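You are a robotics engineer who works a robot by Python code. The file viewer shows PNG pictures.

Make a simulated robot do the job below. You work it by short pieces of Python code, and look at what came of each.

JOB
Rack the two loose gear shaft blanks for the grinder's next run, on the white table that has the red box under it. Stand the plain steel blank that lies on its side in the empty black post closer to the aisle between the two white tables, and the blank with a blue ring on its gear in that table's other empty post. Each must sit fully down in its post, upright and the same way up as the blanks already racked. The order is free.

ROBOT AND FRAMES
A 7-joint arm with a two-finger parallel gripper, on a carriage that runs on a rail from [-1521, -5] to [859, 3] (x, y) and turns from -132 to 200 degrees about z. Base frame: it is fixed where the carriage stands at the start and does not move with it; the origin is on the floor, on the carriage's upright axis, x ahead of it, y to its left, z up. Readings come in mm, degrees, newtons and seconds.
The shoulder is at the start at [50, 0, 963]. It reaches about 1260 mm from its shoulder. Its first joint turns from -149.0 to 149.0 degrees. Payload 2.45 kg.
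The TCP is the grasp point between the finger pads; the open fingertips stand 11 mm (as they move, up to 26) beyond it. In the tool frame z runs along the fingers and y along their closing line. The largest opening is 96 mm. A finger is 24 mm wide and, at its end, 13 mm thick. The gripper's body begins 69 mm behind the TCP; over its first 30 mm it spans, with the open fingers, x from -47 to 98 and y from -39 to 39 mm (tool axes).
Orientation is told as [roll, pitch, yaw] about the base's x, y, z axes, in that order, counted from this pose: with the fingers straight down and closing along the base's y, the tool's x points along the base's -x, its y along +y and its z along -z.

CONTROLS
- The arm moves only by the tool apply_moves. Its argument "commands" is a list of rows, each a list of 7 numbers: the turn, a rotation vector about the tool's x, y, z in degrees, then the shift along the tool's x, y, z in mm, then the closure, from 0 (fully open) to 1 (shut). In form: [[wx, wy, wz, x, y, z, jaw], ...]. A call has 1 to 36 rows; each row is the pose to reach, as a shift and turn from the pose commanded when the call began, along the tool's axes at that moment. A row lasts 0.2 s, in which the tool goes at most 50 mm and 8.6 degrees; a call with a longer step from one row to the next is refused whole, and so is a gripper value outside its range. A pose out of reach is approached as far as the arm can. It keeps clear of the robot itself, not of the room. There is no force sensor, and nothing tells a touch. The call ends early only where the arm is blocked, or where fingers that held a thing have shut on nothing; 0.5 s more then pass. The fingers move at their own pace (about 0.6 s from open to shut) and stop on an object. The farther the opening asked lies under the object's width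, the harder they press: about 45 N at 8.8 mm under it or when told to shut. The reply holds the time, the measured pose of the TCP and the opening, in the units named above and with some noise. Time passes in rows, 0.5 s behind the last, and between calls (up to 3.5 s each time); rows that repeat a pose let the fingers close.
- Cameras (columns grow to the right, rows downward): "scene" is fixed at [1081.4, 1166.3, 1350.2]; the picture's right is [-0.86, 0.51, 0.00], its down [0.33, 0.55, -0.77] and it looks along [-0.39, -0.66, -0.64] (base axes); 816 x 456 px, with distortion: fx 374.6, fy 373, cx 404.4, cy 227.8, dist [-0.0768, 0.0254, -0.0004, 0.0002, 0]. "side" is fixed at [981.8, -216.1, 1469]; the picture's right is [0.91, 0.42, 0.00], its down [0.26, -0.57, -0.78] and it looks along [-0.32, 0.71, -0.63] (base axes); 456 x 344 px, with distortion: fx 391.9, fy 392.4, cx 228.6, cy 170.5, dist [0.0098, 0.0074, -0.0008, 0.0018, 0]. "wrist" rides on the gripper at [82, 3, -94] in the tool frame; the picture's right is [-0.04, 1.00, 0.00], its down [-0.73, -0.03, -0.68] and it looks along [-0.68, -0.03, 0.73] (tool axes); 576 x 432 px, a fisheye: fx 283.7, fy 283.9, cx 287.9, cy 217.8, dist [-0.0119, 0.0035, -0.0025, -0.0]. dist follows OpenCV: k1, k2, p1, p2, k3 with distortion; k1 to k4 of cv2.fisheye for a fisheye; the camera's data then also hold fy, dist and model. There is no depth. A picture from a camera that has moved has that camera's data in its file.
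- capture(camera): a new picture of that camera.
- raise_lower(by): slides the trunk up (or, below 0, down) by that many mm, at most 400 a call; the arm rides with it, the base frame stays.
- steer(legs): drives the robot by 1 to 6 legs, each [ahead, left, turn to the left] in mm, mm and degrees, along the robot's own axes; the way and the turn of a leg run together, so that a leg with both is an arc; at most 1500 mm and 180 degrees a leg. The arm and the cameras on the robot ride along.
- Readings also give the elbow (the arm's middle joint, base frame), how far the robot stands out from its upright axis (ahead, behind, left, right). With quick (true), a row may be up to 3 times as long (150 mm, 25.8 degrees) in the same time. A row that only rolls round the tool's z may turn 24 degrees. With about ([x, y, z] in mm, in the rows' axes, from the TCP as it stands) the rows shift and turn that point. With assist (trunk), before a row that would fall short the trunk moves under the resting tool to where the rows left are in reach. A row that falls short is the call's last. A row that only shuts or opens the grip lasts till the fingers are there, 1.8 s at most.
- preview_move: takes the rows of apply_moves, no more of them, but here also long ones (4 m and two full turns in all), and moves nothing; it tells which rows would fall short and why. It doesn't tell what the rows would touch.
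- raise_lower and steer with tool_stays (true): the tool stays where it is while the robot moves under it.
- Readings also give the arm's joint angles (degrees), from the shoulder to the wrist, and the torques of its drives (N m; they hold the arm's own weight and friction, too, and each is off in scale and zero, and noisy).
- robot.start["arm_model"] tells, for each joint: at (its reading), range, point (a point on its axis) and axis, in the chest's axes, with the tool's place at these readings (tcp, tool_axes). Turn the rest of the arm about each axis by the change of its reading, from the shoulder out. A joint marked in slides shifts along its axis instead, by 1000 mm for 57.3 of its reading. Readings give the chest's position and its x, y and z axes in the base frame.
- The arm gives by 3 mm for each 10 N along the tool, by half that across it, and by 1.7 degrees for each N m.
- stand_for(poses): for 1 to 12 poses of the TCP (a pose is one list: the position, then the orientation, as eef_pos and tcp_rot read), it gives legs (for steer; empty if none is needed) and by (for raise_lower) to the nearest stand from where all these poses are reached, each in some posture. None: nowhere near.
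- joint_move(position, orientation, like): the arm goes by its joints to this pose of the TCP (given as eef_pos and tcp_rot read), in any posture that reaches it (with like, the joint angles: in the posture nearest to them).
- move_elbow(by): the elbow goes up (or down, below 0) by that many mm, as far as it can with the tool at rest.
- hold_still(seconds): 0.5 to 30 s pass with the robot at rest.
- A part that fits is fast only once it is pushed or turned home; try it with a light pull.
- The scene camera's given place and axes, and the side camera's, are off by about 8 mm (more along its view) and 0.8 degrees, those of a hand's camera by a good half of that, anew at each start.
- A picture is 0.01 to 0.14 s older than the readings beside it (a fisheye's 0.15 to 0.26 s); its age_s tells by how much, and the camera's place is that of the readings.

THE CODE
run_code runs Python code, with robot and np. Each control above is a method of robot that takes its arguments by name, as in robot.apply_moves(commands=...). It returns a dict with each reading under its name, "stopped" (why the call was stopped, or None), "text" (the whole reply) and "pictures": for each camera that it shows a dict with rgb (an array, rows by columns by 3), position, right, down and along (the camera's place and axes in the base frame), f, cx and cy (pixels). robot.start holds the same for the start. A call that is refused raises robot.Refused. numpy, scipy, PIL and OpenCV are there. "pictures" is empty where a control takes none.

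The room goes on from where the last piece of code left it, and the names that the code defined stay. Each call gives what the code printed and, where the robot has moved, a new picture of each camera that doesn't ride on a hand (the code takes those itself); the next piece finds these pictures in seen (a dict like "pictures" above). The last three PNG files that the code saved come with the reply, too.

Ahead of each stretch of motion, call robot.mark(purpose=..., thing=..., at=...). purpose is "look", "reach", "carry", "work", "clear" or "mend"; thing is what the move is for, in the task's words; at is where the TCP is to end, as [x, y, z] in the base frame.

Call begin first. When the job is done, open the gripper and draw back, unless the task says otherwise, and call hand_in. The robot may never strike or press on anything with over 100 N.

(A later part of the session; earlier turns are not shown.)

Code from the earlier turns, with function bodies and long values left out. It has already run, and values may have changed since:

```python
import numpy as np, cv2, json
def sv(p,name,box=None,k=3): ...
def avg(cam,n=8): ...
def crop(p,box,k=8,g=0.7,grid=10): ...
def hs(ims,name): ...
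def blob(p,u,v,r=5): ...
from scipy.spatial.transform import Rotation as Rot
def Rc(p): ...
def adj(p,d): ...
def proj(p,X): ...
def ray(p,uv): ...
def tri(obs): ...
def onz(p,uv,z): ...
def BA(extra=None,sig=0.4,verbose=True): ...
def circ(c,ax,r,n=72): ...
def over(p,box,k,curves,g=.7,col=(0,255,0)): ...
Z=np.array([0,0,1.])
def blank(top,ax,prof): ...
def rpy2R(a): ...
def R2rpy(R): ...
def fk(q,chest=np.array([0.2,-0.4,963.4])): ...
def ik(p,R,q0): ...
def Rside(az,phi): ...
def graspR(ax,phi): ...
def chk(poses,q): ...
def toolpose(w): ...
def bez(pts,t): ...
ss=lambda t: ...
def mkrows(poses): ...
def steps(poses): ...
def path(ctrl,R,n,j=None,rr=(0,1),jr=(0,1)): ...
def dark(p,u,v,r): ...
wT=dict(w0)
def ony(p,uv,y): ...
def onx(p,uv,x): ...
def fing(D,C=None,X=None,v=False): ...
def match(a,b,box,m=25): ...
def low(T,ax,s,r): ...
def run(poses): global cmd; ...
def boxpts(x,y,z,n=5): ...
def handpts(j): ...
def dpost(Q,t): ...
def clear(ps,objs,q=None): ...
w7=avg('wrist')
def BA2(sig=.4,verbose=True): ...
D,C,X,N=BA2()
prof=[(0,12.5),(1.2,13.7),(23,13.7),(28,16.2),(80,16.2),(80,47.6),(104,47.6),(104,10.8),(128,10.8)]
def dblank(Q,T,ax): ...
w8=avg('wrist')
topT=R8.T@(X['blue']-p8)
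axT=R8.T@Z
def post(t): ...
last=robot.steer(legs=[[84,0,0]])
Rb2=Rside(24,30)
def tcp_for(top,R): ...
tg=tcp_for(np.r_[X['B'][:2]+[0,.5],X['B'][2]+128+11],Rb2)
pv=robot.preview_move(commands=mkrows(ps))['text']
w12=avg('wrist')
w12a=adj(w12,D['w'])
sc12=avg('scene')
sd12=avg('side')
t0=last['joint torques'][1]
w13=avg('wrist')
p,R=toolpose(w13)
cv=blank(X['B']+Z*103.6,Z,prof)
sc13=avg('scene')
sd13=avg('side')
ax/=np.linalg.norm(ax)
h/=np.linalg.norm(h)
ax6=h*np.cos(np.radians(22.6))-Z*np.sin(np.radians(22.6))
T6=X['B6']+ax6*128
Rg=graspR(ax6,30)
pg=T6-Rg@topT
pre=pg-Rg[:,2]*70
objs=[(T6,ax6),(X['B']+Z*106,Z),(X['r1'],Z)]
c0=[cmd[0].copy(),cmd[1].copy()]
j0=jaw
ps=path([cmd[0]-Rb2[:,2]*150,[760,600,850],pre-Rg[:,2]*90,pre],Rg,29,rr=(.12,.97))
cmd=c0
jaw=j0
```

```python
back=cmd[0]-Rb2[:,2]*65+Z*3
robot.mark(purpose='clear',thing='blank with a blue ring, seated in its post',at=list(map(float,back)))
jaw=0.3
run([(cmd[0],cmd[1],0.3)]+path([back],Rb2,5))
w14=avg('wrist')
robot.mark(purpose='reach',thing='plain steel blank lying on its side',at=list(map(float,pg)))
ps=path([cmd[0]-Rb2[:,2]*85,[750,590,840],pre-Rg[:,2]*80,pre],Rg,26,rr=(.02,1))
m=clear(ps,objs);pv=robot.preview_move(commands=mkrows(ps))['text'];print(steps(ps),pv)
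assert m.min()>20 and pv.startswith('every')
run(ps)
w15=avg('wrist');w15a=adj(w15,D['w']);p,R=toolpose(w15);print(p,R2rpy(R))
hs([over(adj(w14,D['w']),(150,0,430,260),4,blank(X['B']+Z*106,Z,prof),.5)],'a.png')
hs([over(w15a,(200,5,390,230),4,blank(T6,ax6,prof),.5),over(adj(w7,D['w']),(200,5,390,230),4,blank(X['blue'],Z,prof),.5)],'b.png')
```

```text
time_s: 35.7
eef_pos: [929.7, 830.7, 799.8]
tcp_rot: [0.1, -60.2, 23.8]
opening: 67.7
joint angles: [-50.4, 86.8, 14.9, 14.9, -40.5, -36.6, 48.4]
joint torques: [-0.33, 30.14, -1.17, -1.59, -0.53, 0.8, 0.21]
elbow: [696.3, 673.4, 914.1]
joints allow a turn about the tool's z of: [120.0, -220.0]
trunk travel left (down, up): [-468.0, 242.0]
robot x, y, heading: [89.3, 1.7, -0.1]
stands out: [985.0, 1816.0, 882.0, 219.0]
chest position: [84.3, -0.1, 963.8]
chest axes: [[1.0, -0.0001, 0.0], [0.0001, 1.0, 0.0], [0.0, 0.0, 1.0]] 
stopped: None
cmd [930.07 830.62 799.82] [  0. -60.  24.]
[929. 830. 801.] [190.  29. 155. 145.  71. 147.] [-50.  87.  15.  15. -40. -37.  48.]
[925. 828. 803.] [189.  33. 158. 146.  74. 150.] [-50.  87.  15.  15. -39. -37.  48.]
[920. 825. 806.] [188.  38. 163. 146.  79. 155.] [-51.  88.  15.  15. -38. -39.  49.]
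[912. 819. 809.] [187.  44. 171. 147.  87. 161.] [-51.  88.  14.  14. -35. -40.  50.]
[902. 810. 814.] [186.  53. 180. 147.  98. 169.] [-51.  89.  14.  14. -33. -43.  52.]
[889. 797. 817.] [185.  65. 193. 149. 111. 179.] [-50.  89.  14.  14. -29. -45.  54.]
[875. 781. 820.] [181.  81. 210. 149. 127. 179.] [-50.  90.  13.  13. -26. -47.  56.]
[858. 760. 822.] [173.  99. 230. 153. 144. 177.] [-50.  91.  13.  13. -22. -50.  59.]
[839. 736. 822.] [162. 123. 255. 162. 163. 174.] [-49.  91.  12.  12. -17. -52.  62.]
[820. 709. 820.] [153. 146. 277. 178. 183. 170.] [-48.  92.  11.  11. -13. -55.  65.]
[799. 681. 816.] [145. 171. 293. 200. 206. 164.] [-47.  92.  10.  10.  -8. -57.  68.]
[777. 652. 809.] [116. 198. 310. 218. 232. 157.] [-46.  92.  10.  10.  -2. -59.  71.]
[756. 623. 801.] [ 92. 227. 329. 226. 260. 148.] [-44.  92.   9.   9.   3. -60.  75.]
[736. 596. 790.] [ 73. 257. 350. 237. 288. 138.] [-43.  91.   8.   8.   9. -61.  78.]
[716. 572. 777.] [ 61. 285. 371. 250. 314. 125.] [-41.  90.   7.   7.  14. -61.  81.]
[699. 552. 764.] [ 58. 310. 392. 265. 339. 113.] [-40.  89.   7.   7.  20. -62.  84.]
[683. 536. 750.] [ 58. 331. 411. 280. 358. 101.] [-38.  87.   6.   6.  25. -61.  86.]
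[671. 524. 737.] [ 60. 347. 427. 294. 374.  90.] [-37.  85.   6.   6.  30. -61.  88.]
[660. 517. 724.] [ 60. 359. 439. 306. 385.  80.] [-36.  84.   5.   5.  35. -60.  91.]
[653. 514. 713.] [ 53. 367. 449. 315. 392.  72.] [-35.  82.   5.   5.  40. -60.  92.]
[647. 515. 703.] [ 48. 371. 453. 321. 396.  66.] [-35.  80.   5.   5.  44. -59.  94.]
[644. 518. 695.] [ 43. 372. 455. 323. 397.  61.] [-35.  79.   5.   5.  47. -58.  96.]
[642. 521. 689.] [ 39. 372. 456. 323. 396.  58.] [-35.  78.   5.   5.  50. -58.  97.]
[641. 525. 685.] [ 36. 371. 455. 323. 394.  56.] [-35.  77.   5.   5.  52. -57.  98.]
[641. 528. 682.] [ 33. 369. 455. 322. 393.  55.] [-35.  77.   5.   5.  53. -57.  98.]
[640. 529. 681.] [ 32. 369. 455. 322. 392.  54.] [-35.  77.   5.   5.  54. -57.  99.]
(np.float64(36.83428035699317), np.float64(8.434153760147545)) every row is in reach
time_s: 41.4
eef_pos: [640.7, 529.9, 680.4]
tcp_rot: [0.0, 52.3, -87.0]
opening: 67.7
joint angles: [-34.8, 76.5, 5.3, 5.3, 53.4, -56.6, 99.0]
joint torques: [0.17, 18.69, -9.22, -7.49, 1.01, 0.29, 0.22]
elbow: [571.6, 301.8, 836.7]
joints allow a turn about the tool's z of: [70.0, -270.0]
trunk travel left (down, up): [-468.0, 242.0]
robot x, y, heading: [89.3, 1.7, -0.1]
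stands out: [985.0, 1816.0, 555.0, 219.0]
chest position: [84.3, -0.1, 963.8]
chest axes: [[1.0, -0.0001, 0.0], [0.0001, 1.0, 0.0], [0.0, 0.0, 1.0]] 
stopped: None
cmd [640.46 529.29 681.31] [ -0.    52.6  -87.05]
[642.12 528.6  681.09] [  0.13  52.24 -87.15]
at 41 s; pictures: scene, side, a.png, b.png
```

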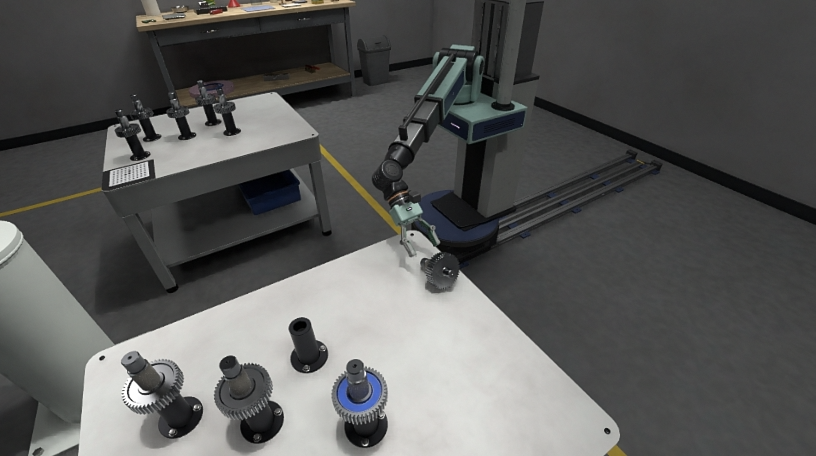

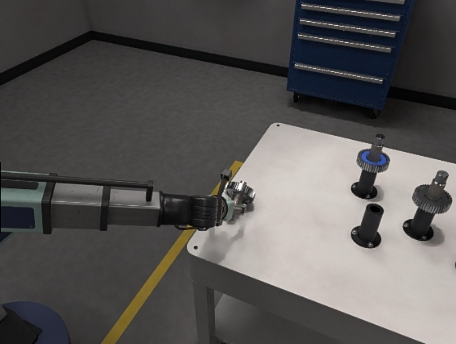

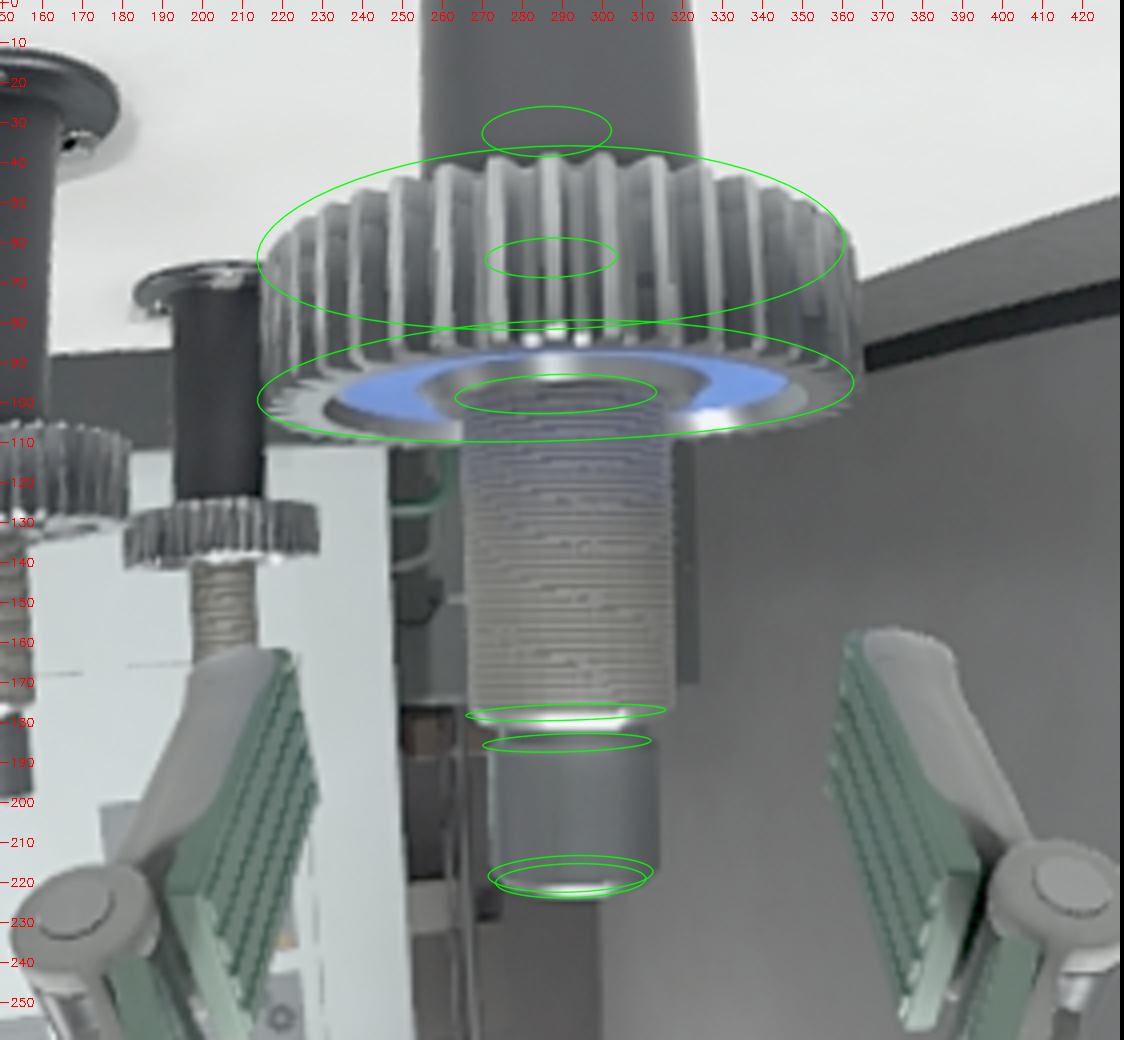

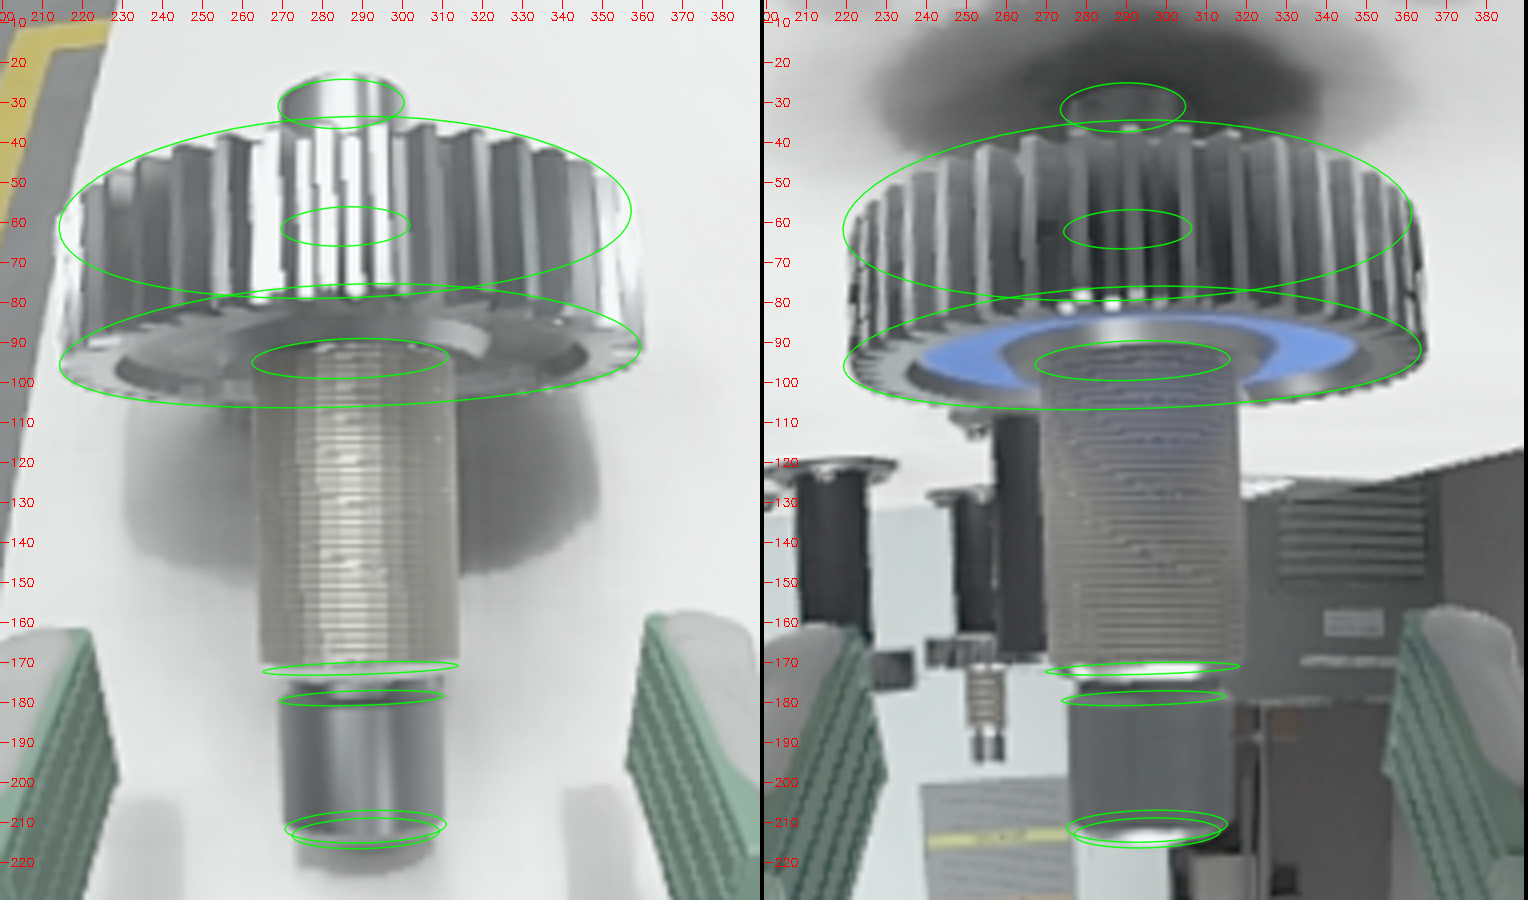

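```python
def rollpath(p0,R0_,Ttop,a0,n,yaw=52,th_end=90,lift=1.0):
    th0=np.degrees(np.arcsin(a0[2]));h0=np.r_[a0[:2],0]/np.linalg.norm(a0[:2]);d0=h0*a0[2]-Z*np.linalg.norm(a0[:2])
    pts=np.array([R0_.T@(Ttop-a0*s+d0*r-p0) for s,r in [(80,47.6),(104,47.6),(128,11)]])
    k=np.cross(h0,Z);p,R=p0.copy(),R0_.copy();out=[];M=20
    tt=np.linspace(0,1,n*M+1);v=np.minimum(ss(tt/.18),ss((1-tt)/.25))*(1-.3*ss((tt-.45)/.3));u=np.cumsum(v);u/=u[-1]
    for i in range(1,n*M+1):
        th=th0+(th_end-th0)*u[i];ps_=yaw*np.clip((th-35)/(th_end-35),0,1)**1.6
        Rn=Rot.from_rotvec(Z*np.radians(ps_)).as_matrix()@Rot.from_rotvec(k*np.radians(th-th0)).as_matrix()@R0_
        c=pts[np.argmin((pts@R.T)[:,2])];p=p+R@c-Rn@c;R=Rn
        if i%M==0: out.append((p+Z*lift*ss(tt[i]/.15),R,1.0))
    return out
pg2=cmd[0]+cmd[1]@np.array([0.5,-1.6,70.])
c0=cmd;cmd=[pg2,Rg]
rp=rollpath(pg2,Rg,pg2+Rg@topT,ax6,24);st=steps(rp);cmd=c0
m=clear(rp,objs[1:]);pv=robot.preview_move(commands=mkrows([(pg2,Rg,1.)]+rp))['text'];print(st,pv,R2rpy(rp[-1][1]),rp[-1][0]+rp[-1][1]@topT)
assert pv.startswith('every')
run(path([pg2],Rg,7,0.5,jr=(.3,.9))+[(pg2,Rg,1.0)])
w16=avg('wrist');p,R=toolpose(w16);print(p,R2rpy(R))
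wi=lambda w:dict(adj(wT,D['w']),rgb=w['rgb'])
hs([over(wi(w),(160,0,420,340),3,blank(topT,axT,prof),.5) for w in (w16,w8)],'a.png')
```

```text
[636. 585. 640.] [370. 462. 331. 386.  13.] [-39.  74.   6.   6.  54. -52.  99.]
[636. 587. 642.] [368. 460. 330. 385.  14.] [-39.  75.   6.   6.  51. -52. 102.]
[636. 589. 645.] [361. 456. 328. 384.  16.] [-40.  76.   7.   7.  45. -54. 107.]
[636. 594. 649.] [352. 451. 325. 380.  20.] [-42.  78.   7.   7.  37. -56. 113.]
[635. 599. 653.] [343. 445. 323. 371.  23.] [-43.  80.   7.   7.  29. -60. 120.]
[635. 605. 657.] [334. 440. 322. 362.  27.] [-45.  81.   8.   8.  22. -64. 125.]
[635. 612. 662.] [326. 436. 321. 354.  32.] [-47.  83.   8.   8.  15. -69. 130.]
[634. 619. 667.] [315. 433. 321. 346.  37.] [-48.  84.   9.   9.  10. -74. 134.]
[634. 626. 670.] [303. 430. 321. 335.  41.] [-50.  84.   9.   9.   5. -79. 137.]
[633. 634. 673.] [292. 428. 322. 323.  45.] [-52.  85.  10.  10.   0. -85. 139.]
[633. 642. 675.] [282. 427. 323. 313.  46.] [-53.  85.  11.  11.  -4. -90. 140.]
[633. 650. 676.] [276. 429. 324. 307.  46.] [-55.  85.  11.  11.  -9. -95. 139.]
[632. 658. 676.] [276. 432. 327. 306.  45.] [-56.  85.  12.  12. -13. -99. 137.]
[630. 665. 675.] [283. 435. 333. 312.  44.] [ -58.   84.   12.   12.  -18. -102.  133.]
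[629. 673. 676.] [291. 439. 340. 320.  46.] [ -59.   84.   13.   13.  -24. -104.  129.]
[629. 679. 678.] [297. 447. 346. 327.  49.] [ -61.   83.   13.   13.  -30. -105.  125.]
[627. 686. 680.] [304. 457. 347. 335.  50.] [ -62.   82.   13.   13.  -35. -105.  120.]
[624. 691. 680.] [313. 461. 348. 342.  52.] [ -64.   82.   13.   13.  -41. -104.  116.]
[621. 696. 680.] [321. 462. 351. 348.  45.] [ -65.   81.   13.   13.  -46. -102.  113.]
[617. 700. 680.] [325. 464. 355. 348.  37.] [ -67.   80.   13.   13.  -51. -100.  110.]
[613. 702. 680.] [325. 467. 358. 348.  31.] [-68.  79.  13.  13. -55. -98. 108.]
[611. 703. 679.] [326. 468. 361. 349.  27.] [-68.  79.  12.  12. -57. -96. 107.]
[610. 703. 679.] [326. 469. 362. 350.  26.] [-68.  79.  12.  12. -58. -96. 107.]
[610. 703. 679.] [326. 469. 362. 350.  25.] [-68.  79.  12.  12. -58. -96. 107.]
(np.float64(8.32728748708371), np.float64(7.590538066601478)) every row is in reach [  0.   -60.   -35.05] [612.33 701.78 732.23]
time_s: 43.9
eef_pos: [636.5, 584.8, 638.4]
tcp_rot: [0.1, 52.3, -87.0]
opening: 32.1
joint angles: [-39.1, 73.7, 6.5, 6.5, 54.5, -51.6, 99.0]
joint torques: [-0.29, 20.2, -11.32, -8.6, 0.95, 0.27, 0.21]
elbow: [570.6, 353.5, 799.3]
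joints allow a turn about the tool's z of: [70.0, -270.0]
trunk travel left (down, up): [-468.0, 242.0]
robot x, y, heading: [89.3, 1.7, -0.1]
stands out: [985.0, 1816.0, 615.0, 219.0]
chest position: [84.3, -0.1, 963.8]
chest axes: [[1.0, -0.0001, 0.0], [0.0001, 1.0, 0.0], [0.0, 0.0, 1.0]] 
stopped: None
cmd [635.99 585.05 639.19] [  0.    52.6  -87.05]
[636.24 584.74 636.28] [  0.08  52.21 -87.11]
at 44 s; pictures: scene, side, a.png
```

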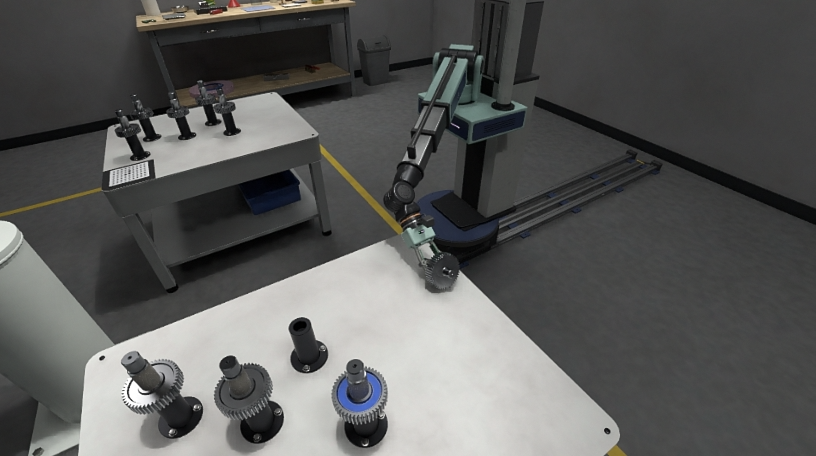

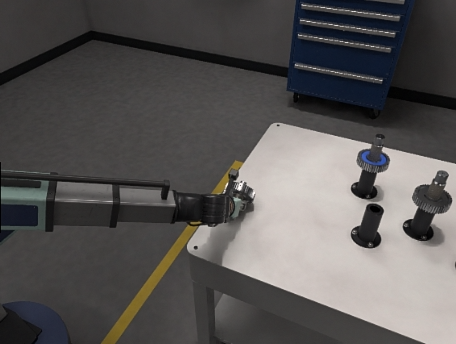

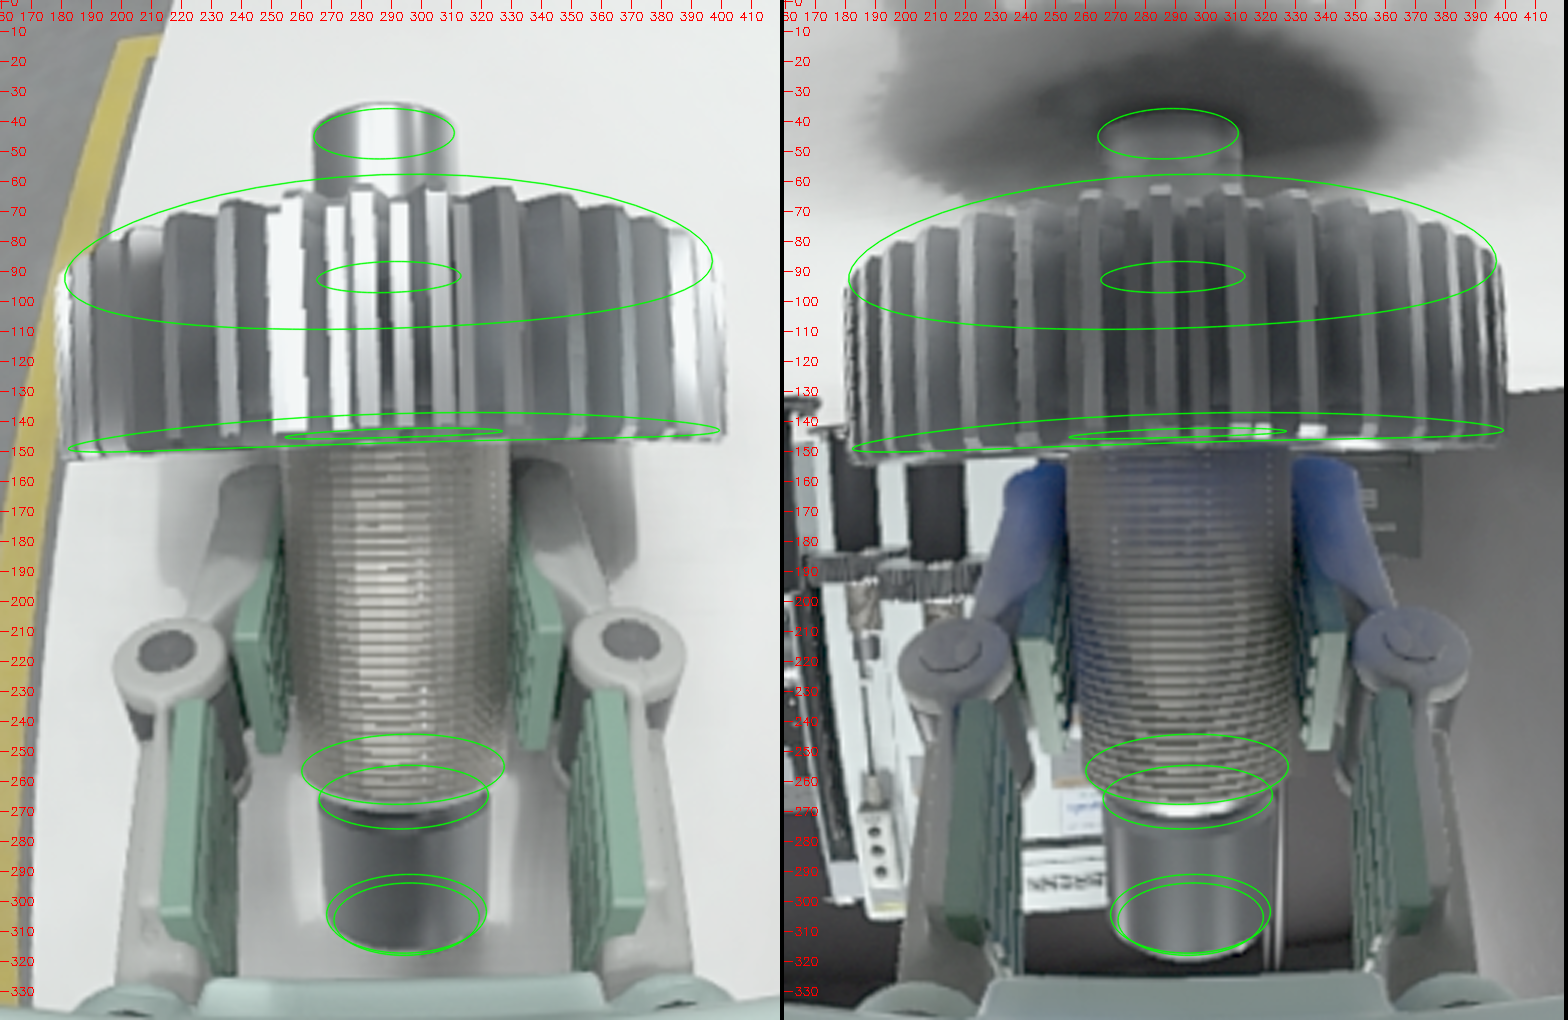

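```python
rp=rollpath(pg2,Rg,pg2+Rg@topT-ax6*.7,ax6,25,yaw=47,lift=1.5)
pv=robot.preview_move(commands=mkrows(rp))['text'];print(steps(rp),pv);assert pv.startswith('every')
robot.mark(purpose='work',thing='plain steel blank: tip it upright on the table',at=list(map(float,rp[-1][0])))
run(rp)
w17=avg('wrist');p,R=toolpose(w17);print(p,R2rpy(R))
hs([over(wi(w),(160,0,420,340),3,blank(topT,axT,prof),.5) for w in (w17,w16)],'a.png')
```

```text
(np.float64(8.050611755892508), np.float64(7.02721376893139)) every row is in reach
time_s: 49.2
eef_pos: [613.0, 705.2, 680.3]
tcp_rot: [0.1, -60.1, -40.4]
opening: 32.1
joint angles: [-68.0, 78.9, 12.9, 12.9, -56.7, -99.7, 109.0]
joint torques: [-0.25, 26.86, -10.58, -9.07, -1.0, -0.77, 0.12]
elbow: [433.5, 736.0, 808.1]
joints allow a turn about the tool's z of: [60.0, -280.0]
trunk travel left (down, up): [-468.0, 242.0]
robot x, y, heading: [89.3, 1.7, -0.1]
stands out: [985.0, 1816.0, 880.0, 218.0]
chest position: [84.4, 0.1, 963.9]
chest axes: [[1.0, -0.0001, -0.0001], [0.0001, 1.0, -0.0002], [0.0001, 0.0002, 1.0]] 
stopped: None
cmd [611.81 704.98 680.77] [  0.   -60.   -40.05]
[612.96 705.27 679.49] [  0.18 -60.2  -40.39]
at 49 s; pictures: scene, side, a.png
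```

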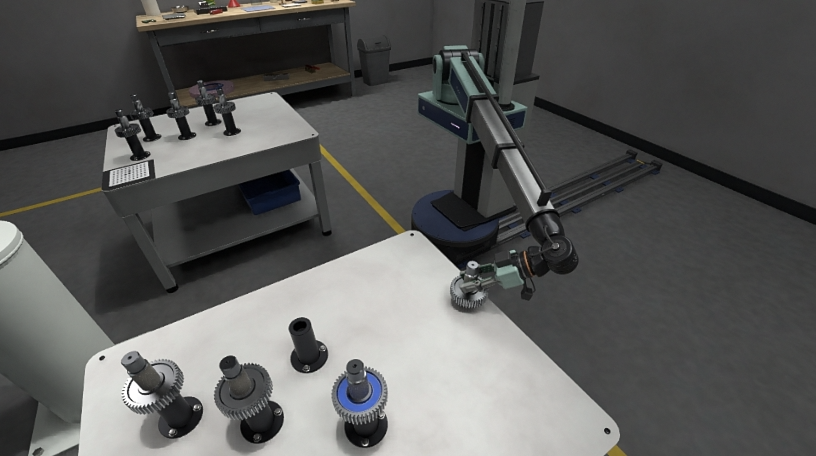

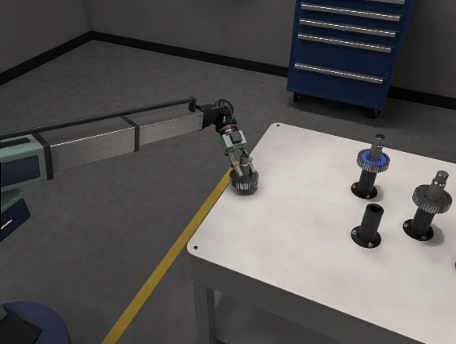

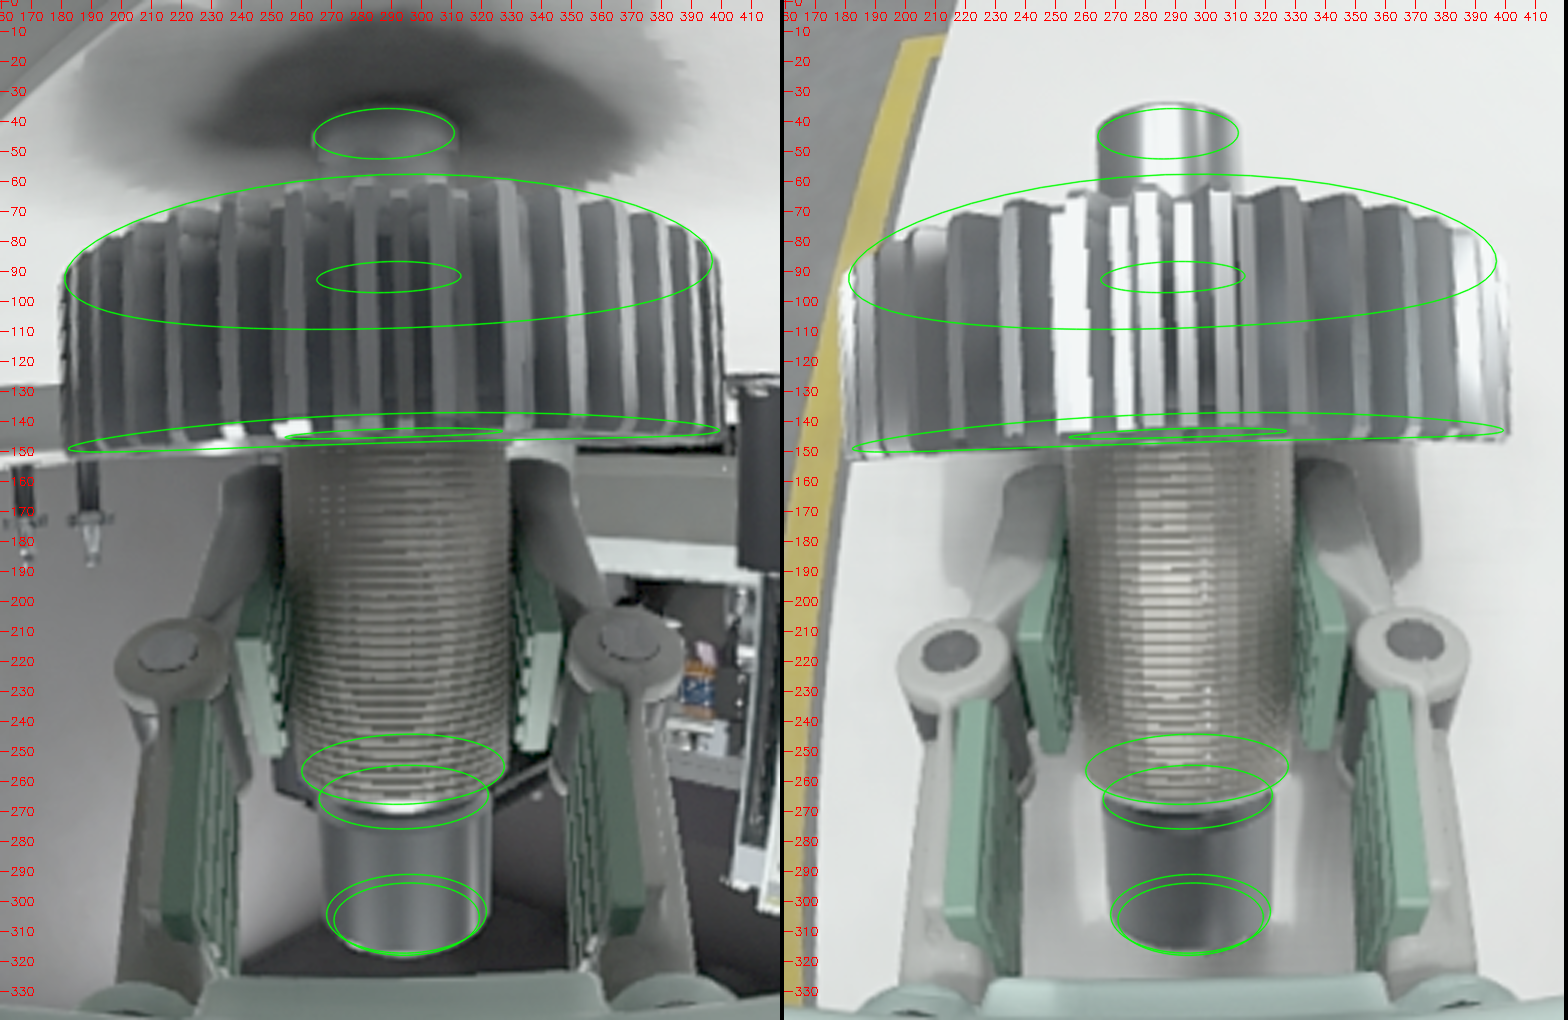

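```python
RA=Rside(5,30);topT2=topT-axT*.7
seatA=X['A']+Z*106.4-RA@topT2
robot.mark(purpose='carry',thing='plain steel blank to the empty post closer to the aisle',at=list(map(float,seatA)))
run(path([cmd[0]+Z*10],cmd[1],4))
w18=avg('wrist');p,R=toolpose(w18);print(p,R2rpy(R))
print(match(w17,w18,(200,60,390,150),10),match(w17,w18,(262,255,325,322)))
hs([over(wi(w),(160,0,420,340),3,blank(topT,axT,prof),.5) for w in (w18,w17)],'a.png')
hovA=seatA+Z*(24+10)
ps=path([cmd[0]+[15,0,125],hovA+[-110,10,50],hovA],RA,22,rr=(.05,.9))
m=clear(ps,objs[1:]);print(steps(ps),robot.preview_move(commands=mkrows(ps+[(seatA-Z*5,RA,1.)]))['text'])
```

```text
time_s: 50.6
eef_pos: [613.9, 704.9, 685.0]
tcp_rot: [-0.2, -60.0, -40.0]
opening: 32.1
joint angles: [-67.9, 79.3, 12.8, 12.8, -56.7, -99.9, 108.6]
joint torques: [-0.13, 39.08, -10.37, -8.77, -3.85, -1.31, 0.18]
elbow: [431.8, 734.2, 812.3]
joints allow a turn about the tool's z of: [60.0, -280.0]
trunk travel left (down, up): [-468.0, 242.0]
robot x, y, heading: [89.3, 1.7, -0.1]
stands out: [985.0, 1816.0, 880.0, 219.0]
chest position: [85.1, 0.8, 963.8]
chest axes: [[1.0, -0.0001, -0.0008], [0.0001, 1.0, -0.001], [0.0008, 0.001, 1.0]] 
stopped: None
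cmd [611.81 704.98 690.77] [  0.   -60.   -40.05]
[613.94 704.69 685.44] [ -0.3  -60.08 -39.93]
(0.958314061164856, array([0, 0])) (0.9972834587097168, array([0, 0]))
[612. 705. 693.] [324. 467. 360. 349.  39.] [ -68.   80.   13.   13.  -57. -100.  108.]
[613. 705. 699.] [322. 465. 359. 347.  46.] [ -68.   80.   13.   13.  -57. -100.  108.]
[616. 705. 709.] [319. 462. 356. 345.  55.] [-68.  81.  13.  13. -57. -99. 106.]
[622. 704. 721.] [314. 457. 351. 340.  68.] [-68.  81.  12.  12. -58. -98. 105.]
[631. 703. 735.] [306. 448. 342. 332.  82.] [-67.  82.  12.  12. -58. -96. 103.]
[644. 701. 750.] [294. 434. 330. 321.  97.] [-66.  83.  12.  12. -59. -94. 100.]
[663. 698. 765.] [279. 416. 313. 307. 111.] [-65.  84.  12.  12. -60. -91.  97.]
[686. 694. 779.] [261. 395. 293. 291. 126.] [-64.  85.  12.  12. -60. -87.  94.]
[715. 690. 792.] [241. 369. 269. 272. 138.] [-62.  86.  12.  12. -60. -83.  91.]
[747. 685. 803.] [220. 340. 243. 252. 149.] [-60.  87.  12.  12. -60. -79.  87.]
[781. 680. 812.] [200. 309. 215. 232. 158.] [-57.  87.  12.  12. -60. -74.  84.]
[817. 675. 818.] [181. 278. 188. 214. 164.] [-55.  88.  12.  12. -59. -69.  80.]
[853. 669. 822.] [165. 247. 159. 199. 168.] [-53.  88.  12.  12. -57. -64.  76.]
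[887. 664. 824.] [153. 218. 132. 188. 170.] [-50.  88.  12.  12. -56. -60.  73.]
[919. 660. 823.] [147. 191. 109. 181. 169.] [-48.  88.  12.  12. -54. -55.  70.]
[947. 656. 821.] [144. 168.  92. 178. 167.] [-46.  88.  13.  13. -53. -52.  66.]
[970. 653. 817.] [143. 148.  81. 178. 163.] [-45.  88.  13.  13. -51. -49.  64.]
[989. 651. 813.] [145. 132.  76. 178. 159.] [-44.  87.  13.  13. -50. -47.  62.]
[1004.  649.  809.] [147. 119.  72. 180. 155.] [-43.  87.  14.  14. -49. -45.  60.]
[1014.  648.  805.] [148. 110.  68. 181. 151.] [-42.  87.  14.  14. -49. -44.  60.]
[1020.  648.  803.] [149. 104.  66. 182. 149.] [-42.  87.  14.  14. -48. -44.  60.]
[1022.  647.  802.] [148. 103.  65. 183. 148.] [-42.  87.  14.  14. -48. -44.  60.]
(np.float64(36.908888358655325), np.float64(3.6103813596423593)) every row is in reach
at 51 s; pictures: scene, side, a.png
```

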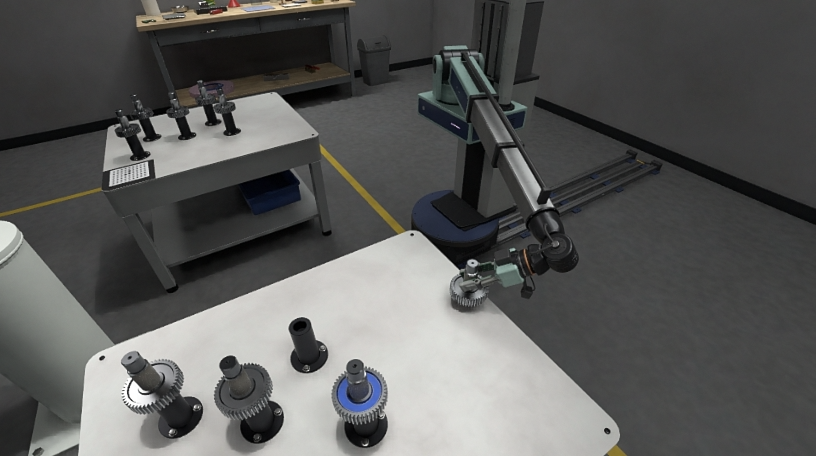

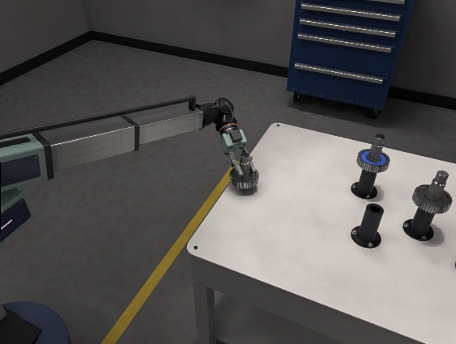

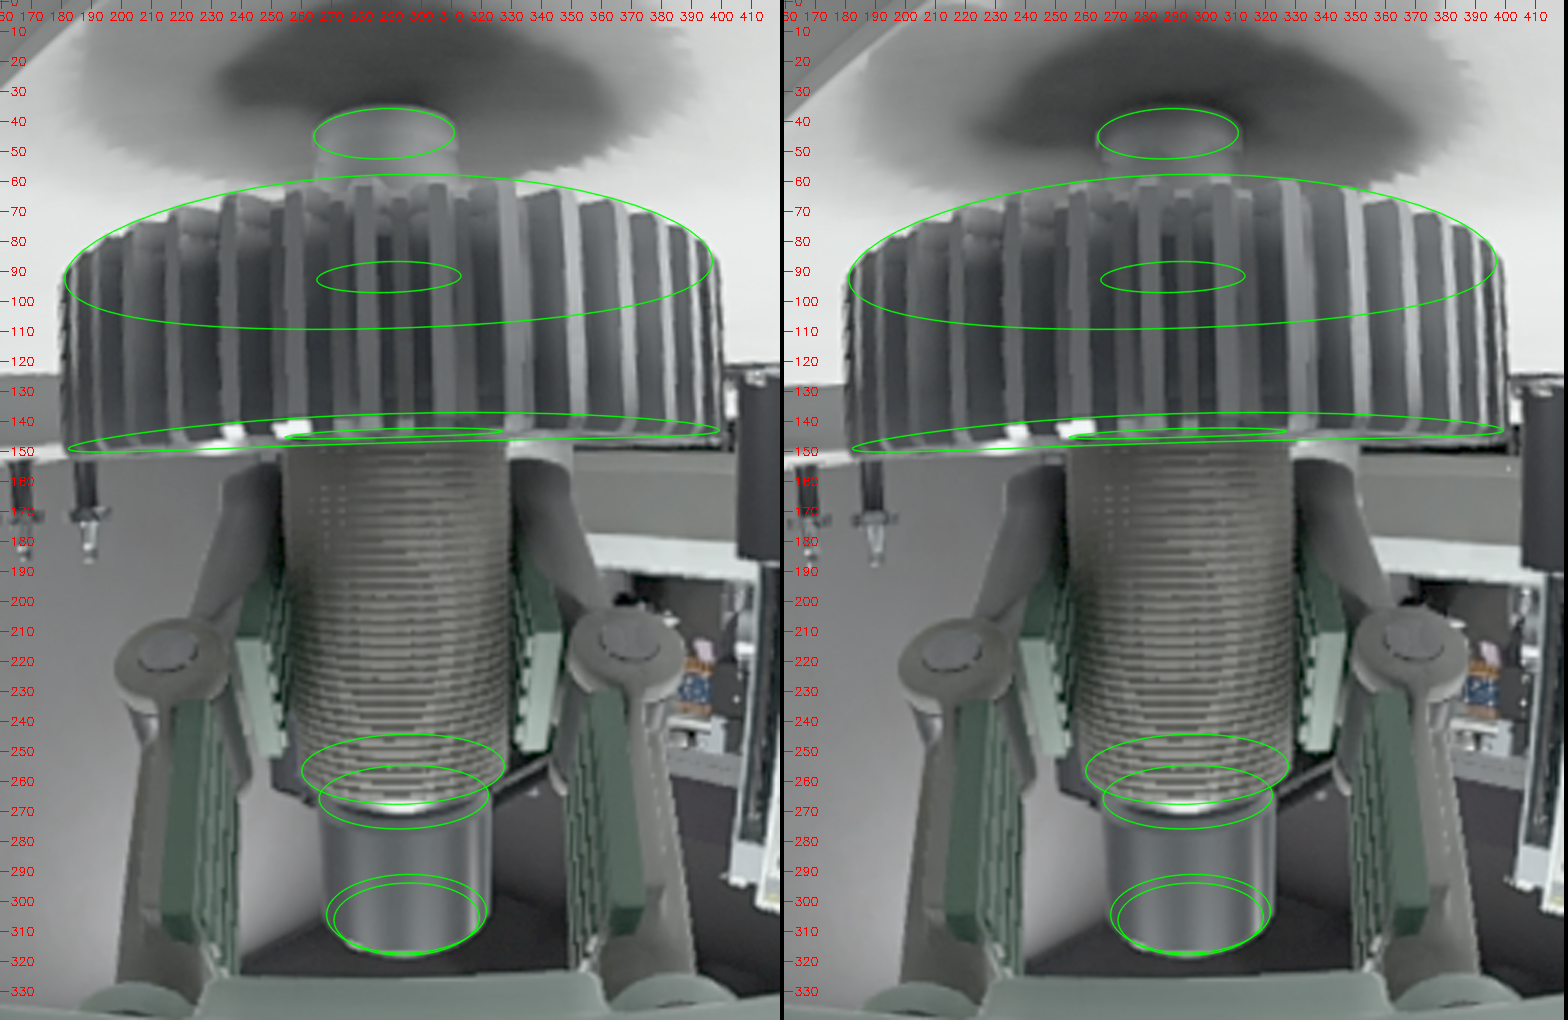

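```python
hovA=seatA+Z*(24+11.5)+[0,.7,0]
ps=path([cmd[0]+[15,0,125],hovA+[-100,10,52],hovA],RA,22,rr=(.05,.9))
run(ps)
w19=avg('wrist');w19a=adj(w19,D['w']);p,R=toolpose(w19);print(p,R2rpy(R))
cv=blank(p+R@topT2,R@axT,prof);print(p+R@topT2,R@axT,X['A'],match(w18,w19,(262,255,325,322)))
sc19=avg('scene');sd19=avg('side')
hs([over(w19a,(215,0,365,80),6,cv+post(X['A']+Z*2.5),.5),crop(w19,(215,0,365,80),6,.5)],'a.png')
hs([over(adj(sc19,D['sc']),(250,255,340,380),7,cv+post(X['A']),.5),over(adj(sd19,D['sd']),(345,155,425,255),9,cv+post(X['A']),.5)],'b.png')
```

```text
time_s: 56.1
eef_pos: [1022.9, 648.5, 802.3]
tcp_rot: [0.5, -60.0, 4.7]
opening: 32.1
joint angles: [-42.0, 86.9, 13.9, 13.9, -48.5, -44.1, 59.9]
joint torques: [-0.6, 46.08, -2.14, -2.56, -2.34, 1.96, 0.14]
elbow: [761.3, 563.2, 916.5]
joints allow a turn about the tool's z of: [110.0, -230.0]
trunk travel left (down, up): [-468.0, 242.0]
robot x, y, heading: [89.3, 1.7, -0.1]
stands out: [985.0, 1816.0, 688.0, 218.0]
chest position: [85.6, 0.7, 963.8]
chest axes: [[1.0, -0.0001, -0.0013], [0.0001, 1.0, -0.0009], [0.0013, 0.0009, 1.0]] 
stopped: None
cmd [1021.84  648.07  803.35] [  0. -60.   5.]
[1022.46  649.43  802.64] [  0.54 -60.09   4.46]
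[1024.85  649.39  854.93] [-0. -0.  1.] [1024.3   647.59  713.73] (0.37218359112739563, array([6, 0]))
at 56 s; pictures: scene, side, a.png, b.png
```

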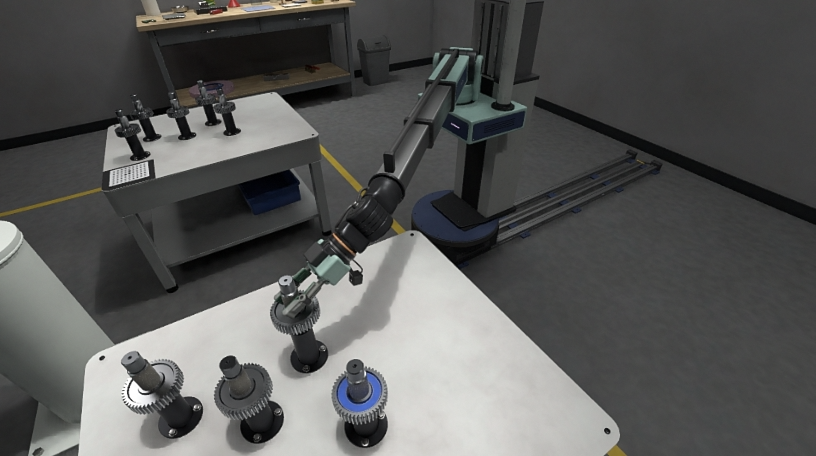

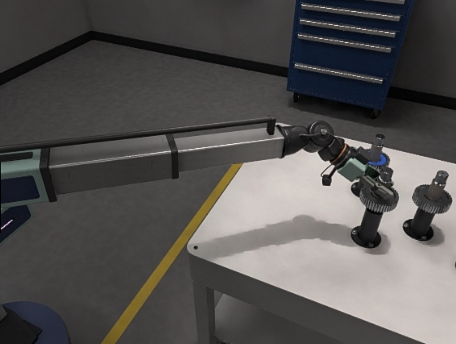

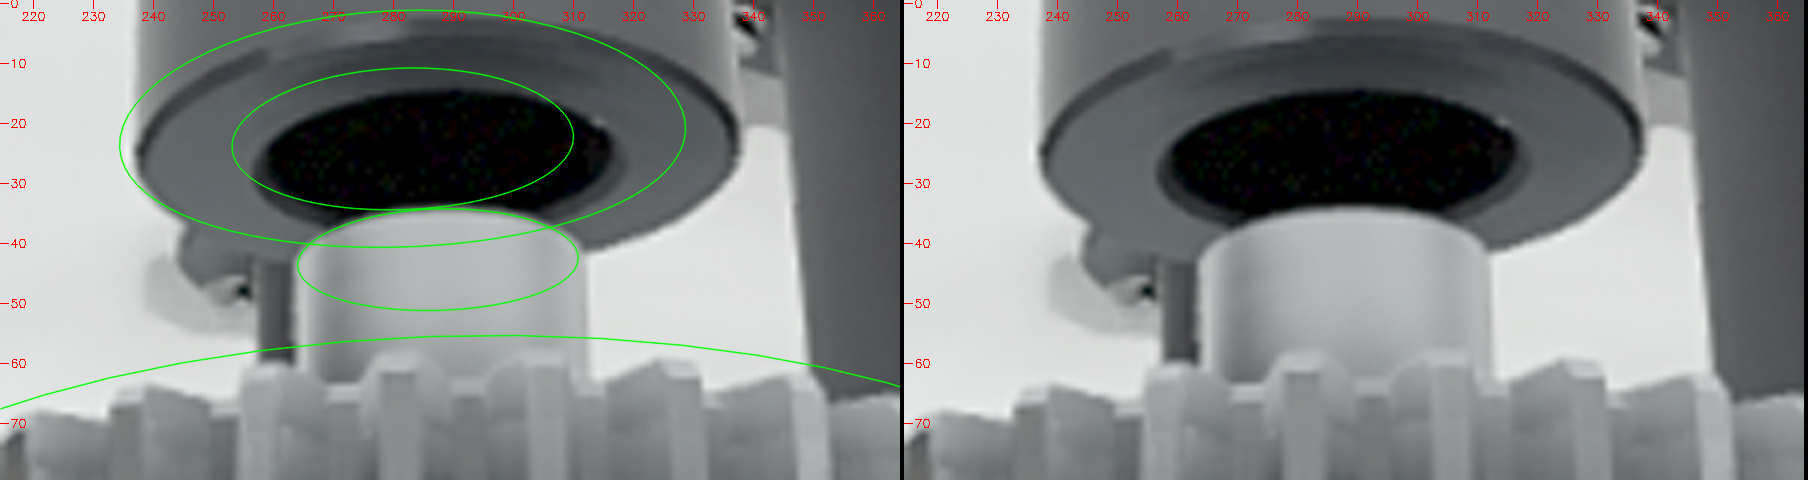

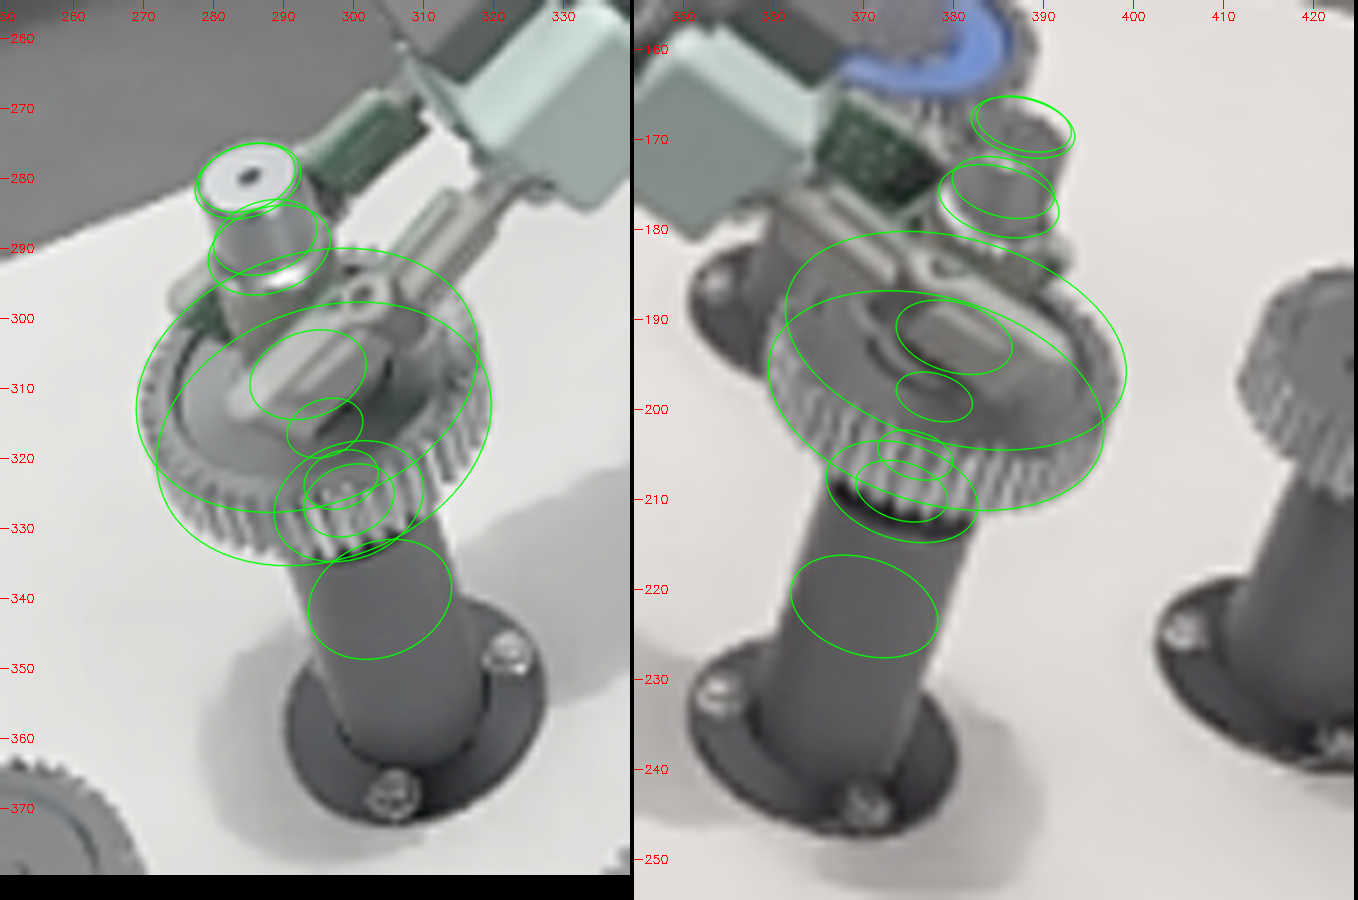

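```python
run(path([cmd[0]+[-.3,0,-38.3]],RA,9))
w20=avg('wrist');p,R=toolpose(w20);print(p,R2rpy(R),p+R@topT2)
cv=blank(X['A']+Z*103.6,Z,prof)
sc20=avg('scene');sd20=avg('side')
hs([crop(w19,(160,0,420,340),3,.5),crop(w20,(160,0,420,340),3,.5)],'a.png')
hs([over(adj(sc20,D['sc']),(250,255,340,380),7,cv,.5),over(adj(sd20,D['sd']),(345,155,425,255),9,cv,.5)],'b.png')
```

```text
time_s: 58.3
eef_pos: [1022.4, 648.6, 766.9]
tcp_rot: [0.1, -60.1, 5.0]
opening: 32.1
joint angles: [-42.0, 84.8, 13.9, 13.9, -50.4, -42.6, 62.2]
joint torques: [-0.54, 35.87, -6.45, -5.94, -1.13, 0.84, 0.24]
elbow: [759.9, 565.3, 886.4]
joints allow a turn about the tool's z of: [110.0, -230.0]
trunk travel left (down, up): [-468.0, 242.0]
robot x, y, heading: [89.3, 1.7, -0.1]
stands out: [985.0, 1816.0, 686.0, 219.0]
chest position: [85.2, 0.3, 964.0]
chest axes: [[1.0, -0.0002, -0.0007], [0.0002, 1.0, -0.0005], [0.0007, 0.0005, 1.0]] 
stopped: None
cmd [1021.54  648.07  765.05] [ -0. -60.   5.]
[1022.85  647.4   767.88] [  0.25 -60.29   4.81] [1025.06  647.48  820.17]
at 58 s; pictures: scene, side, a.png, b.png
```

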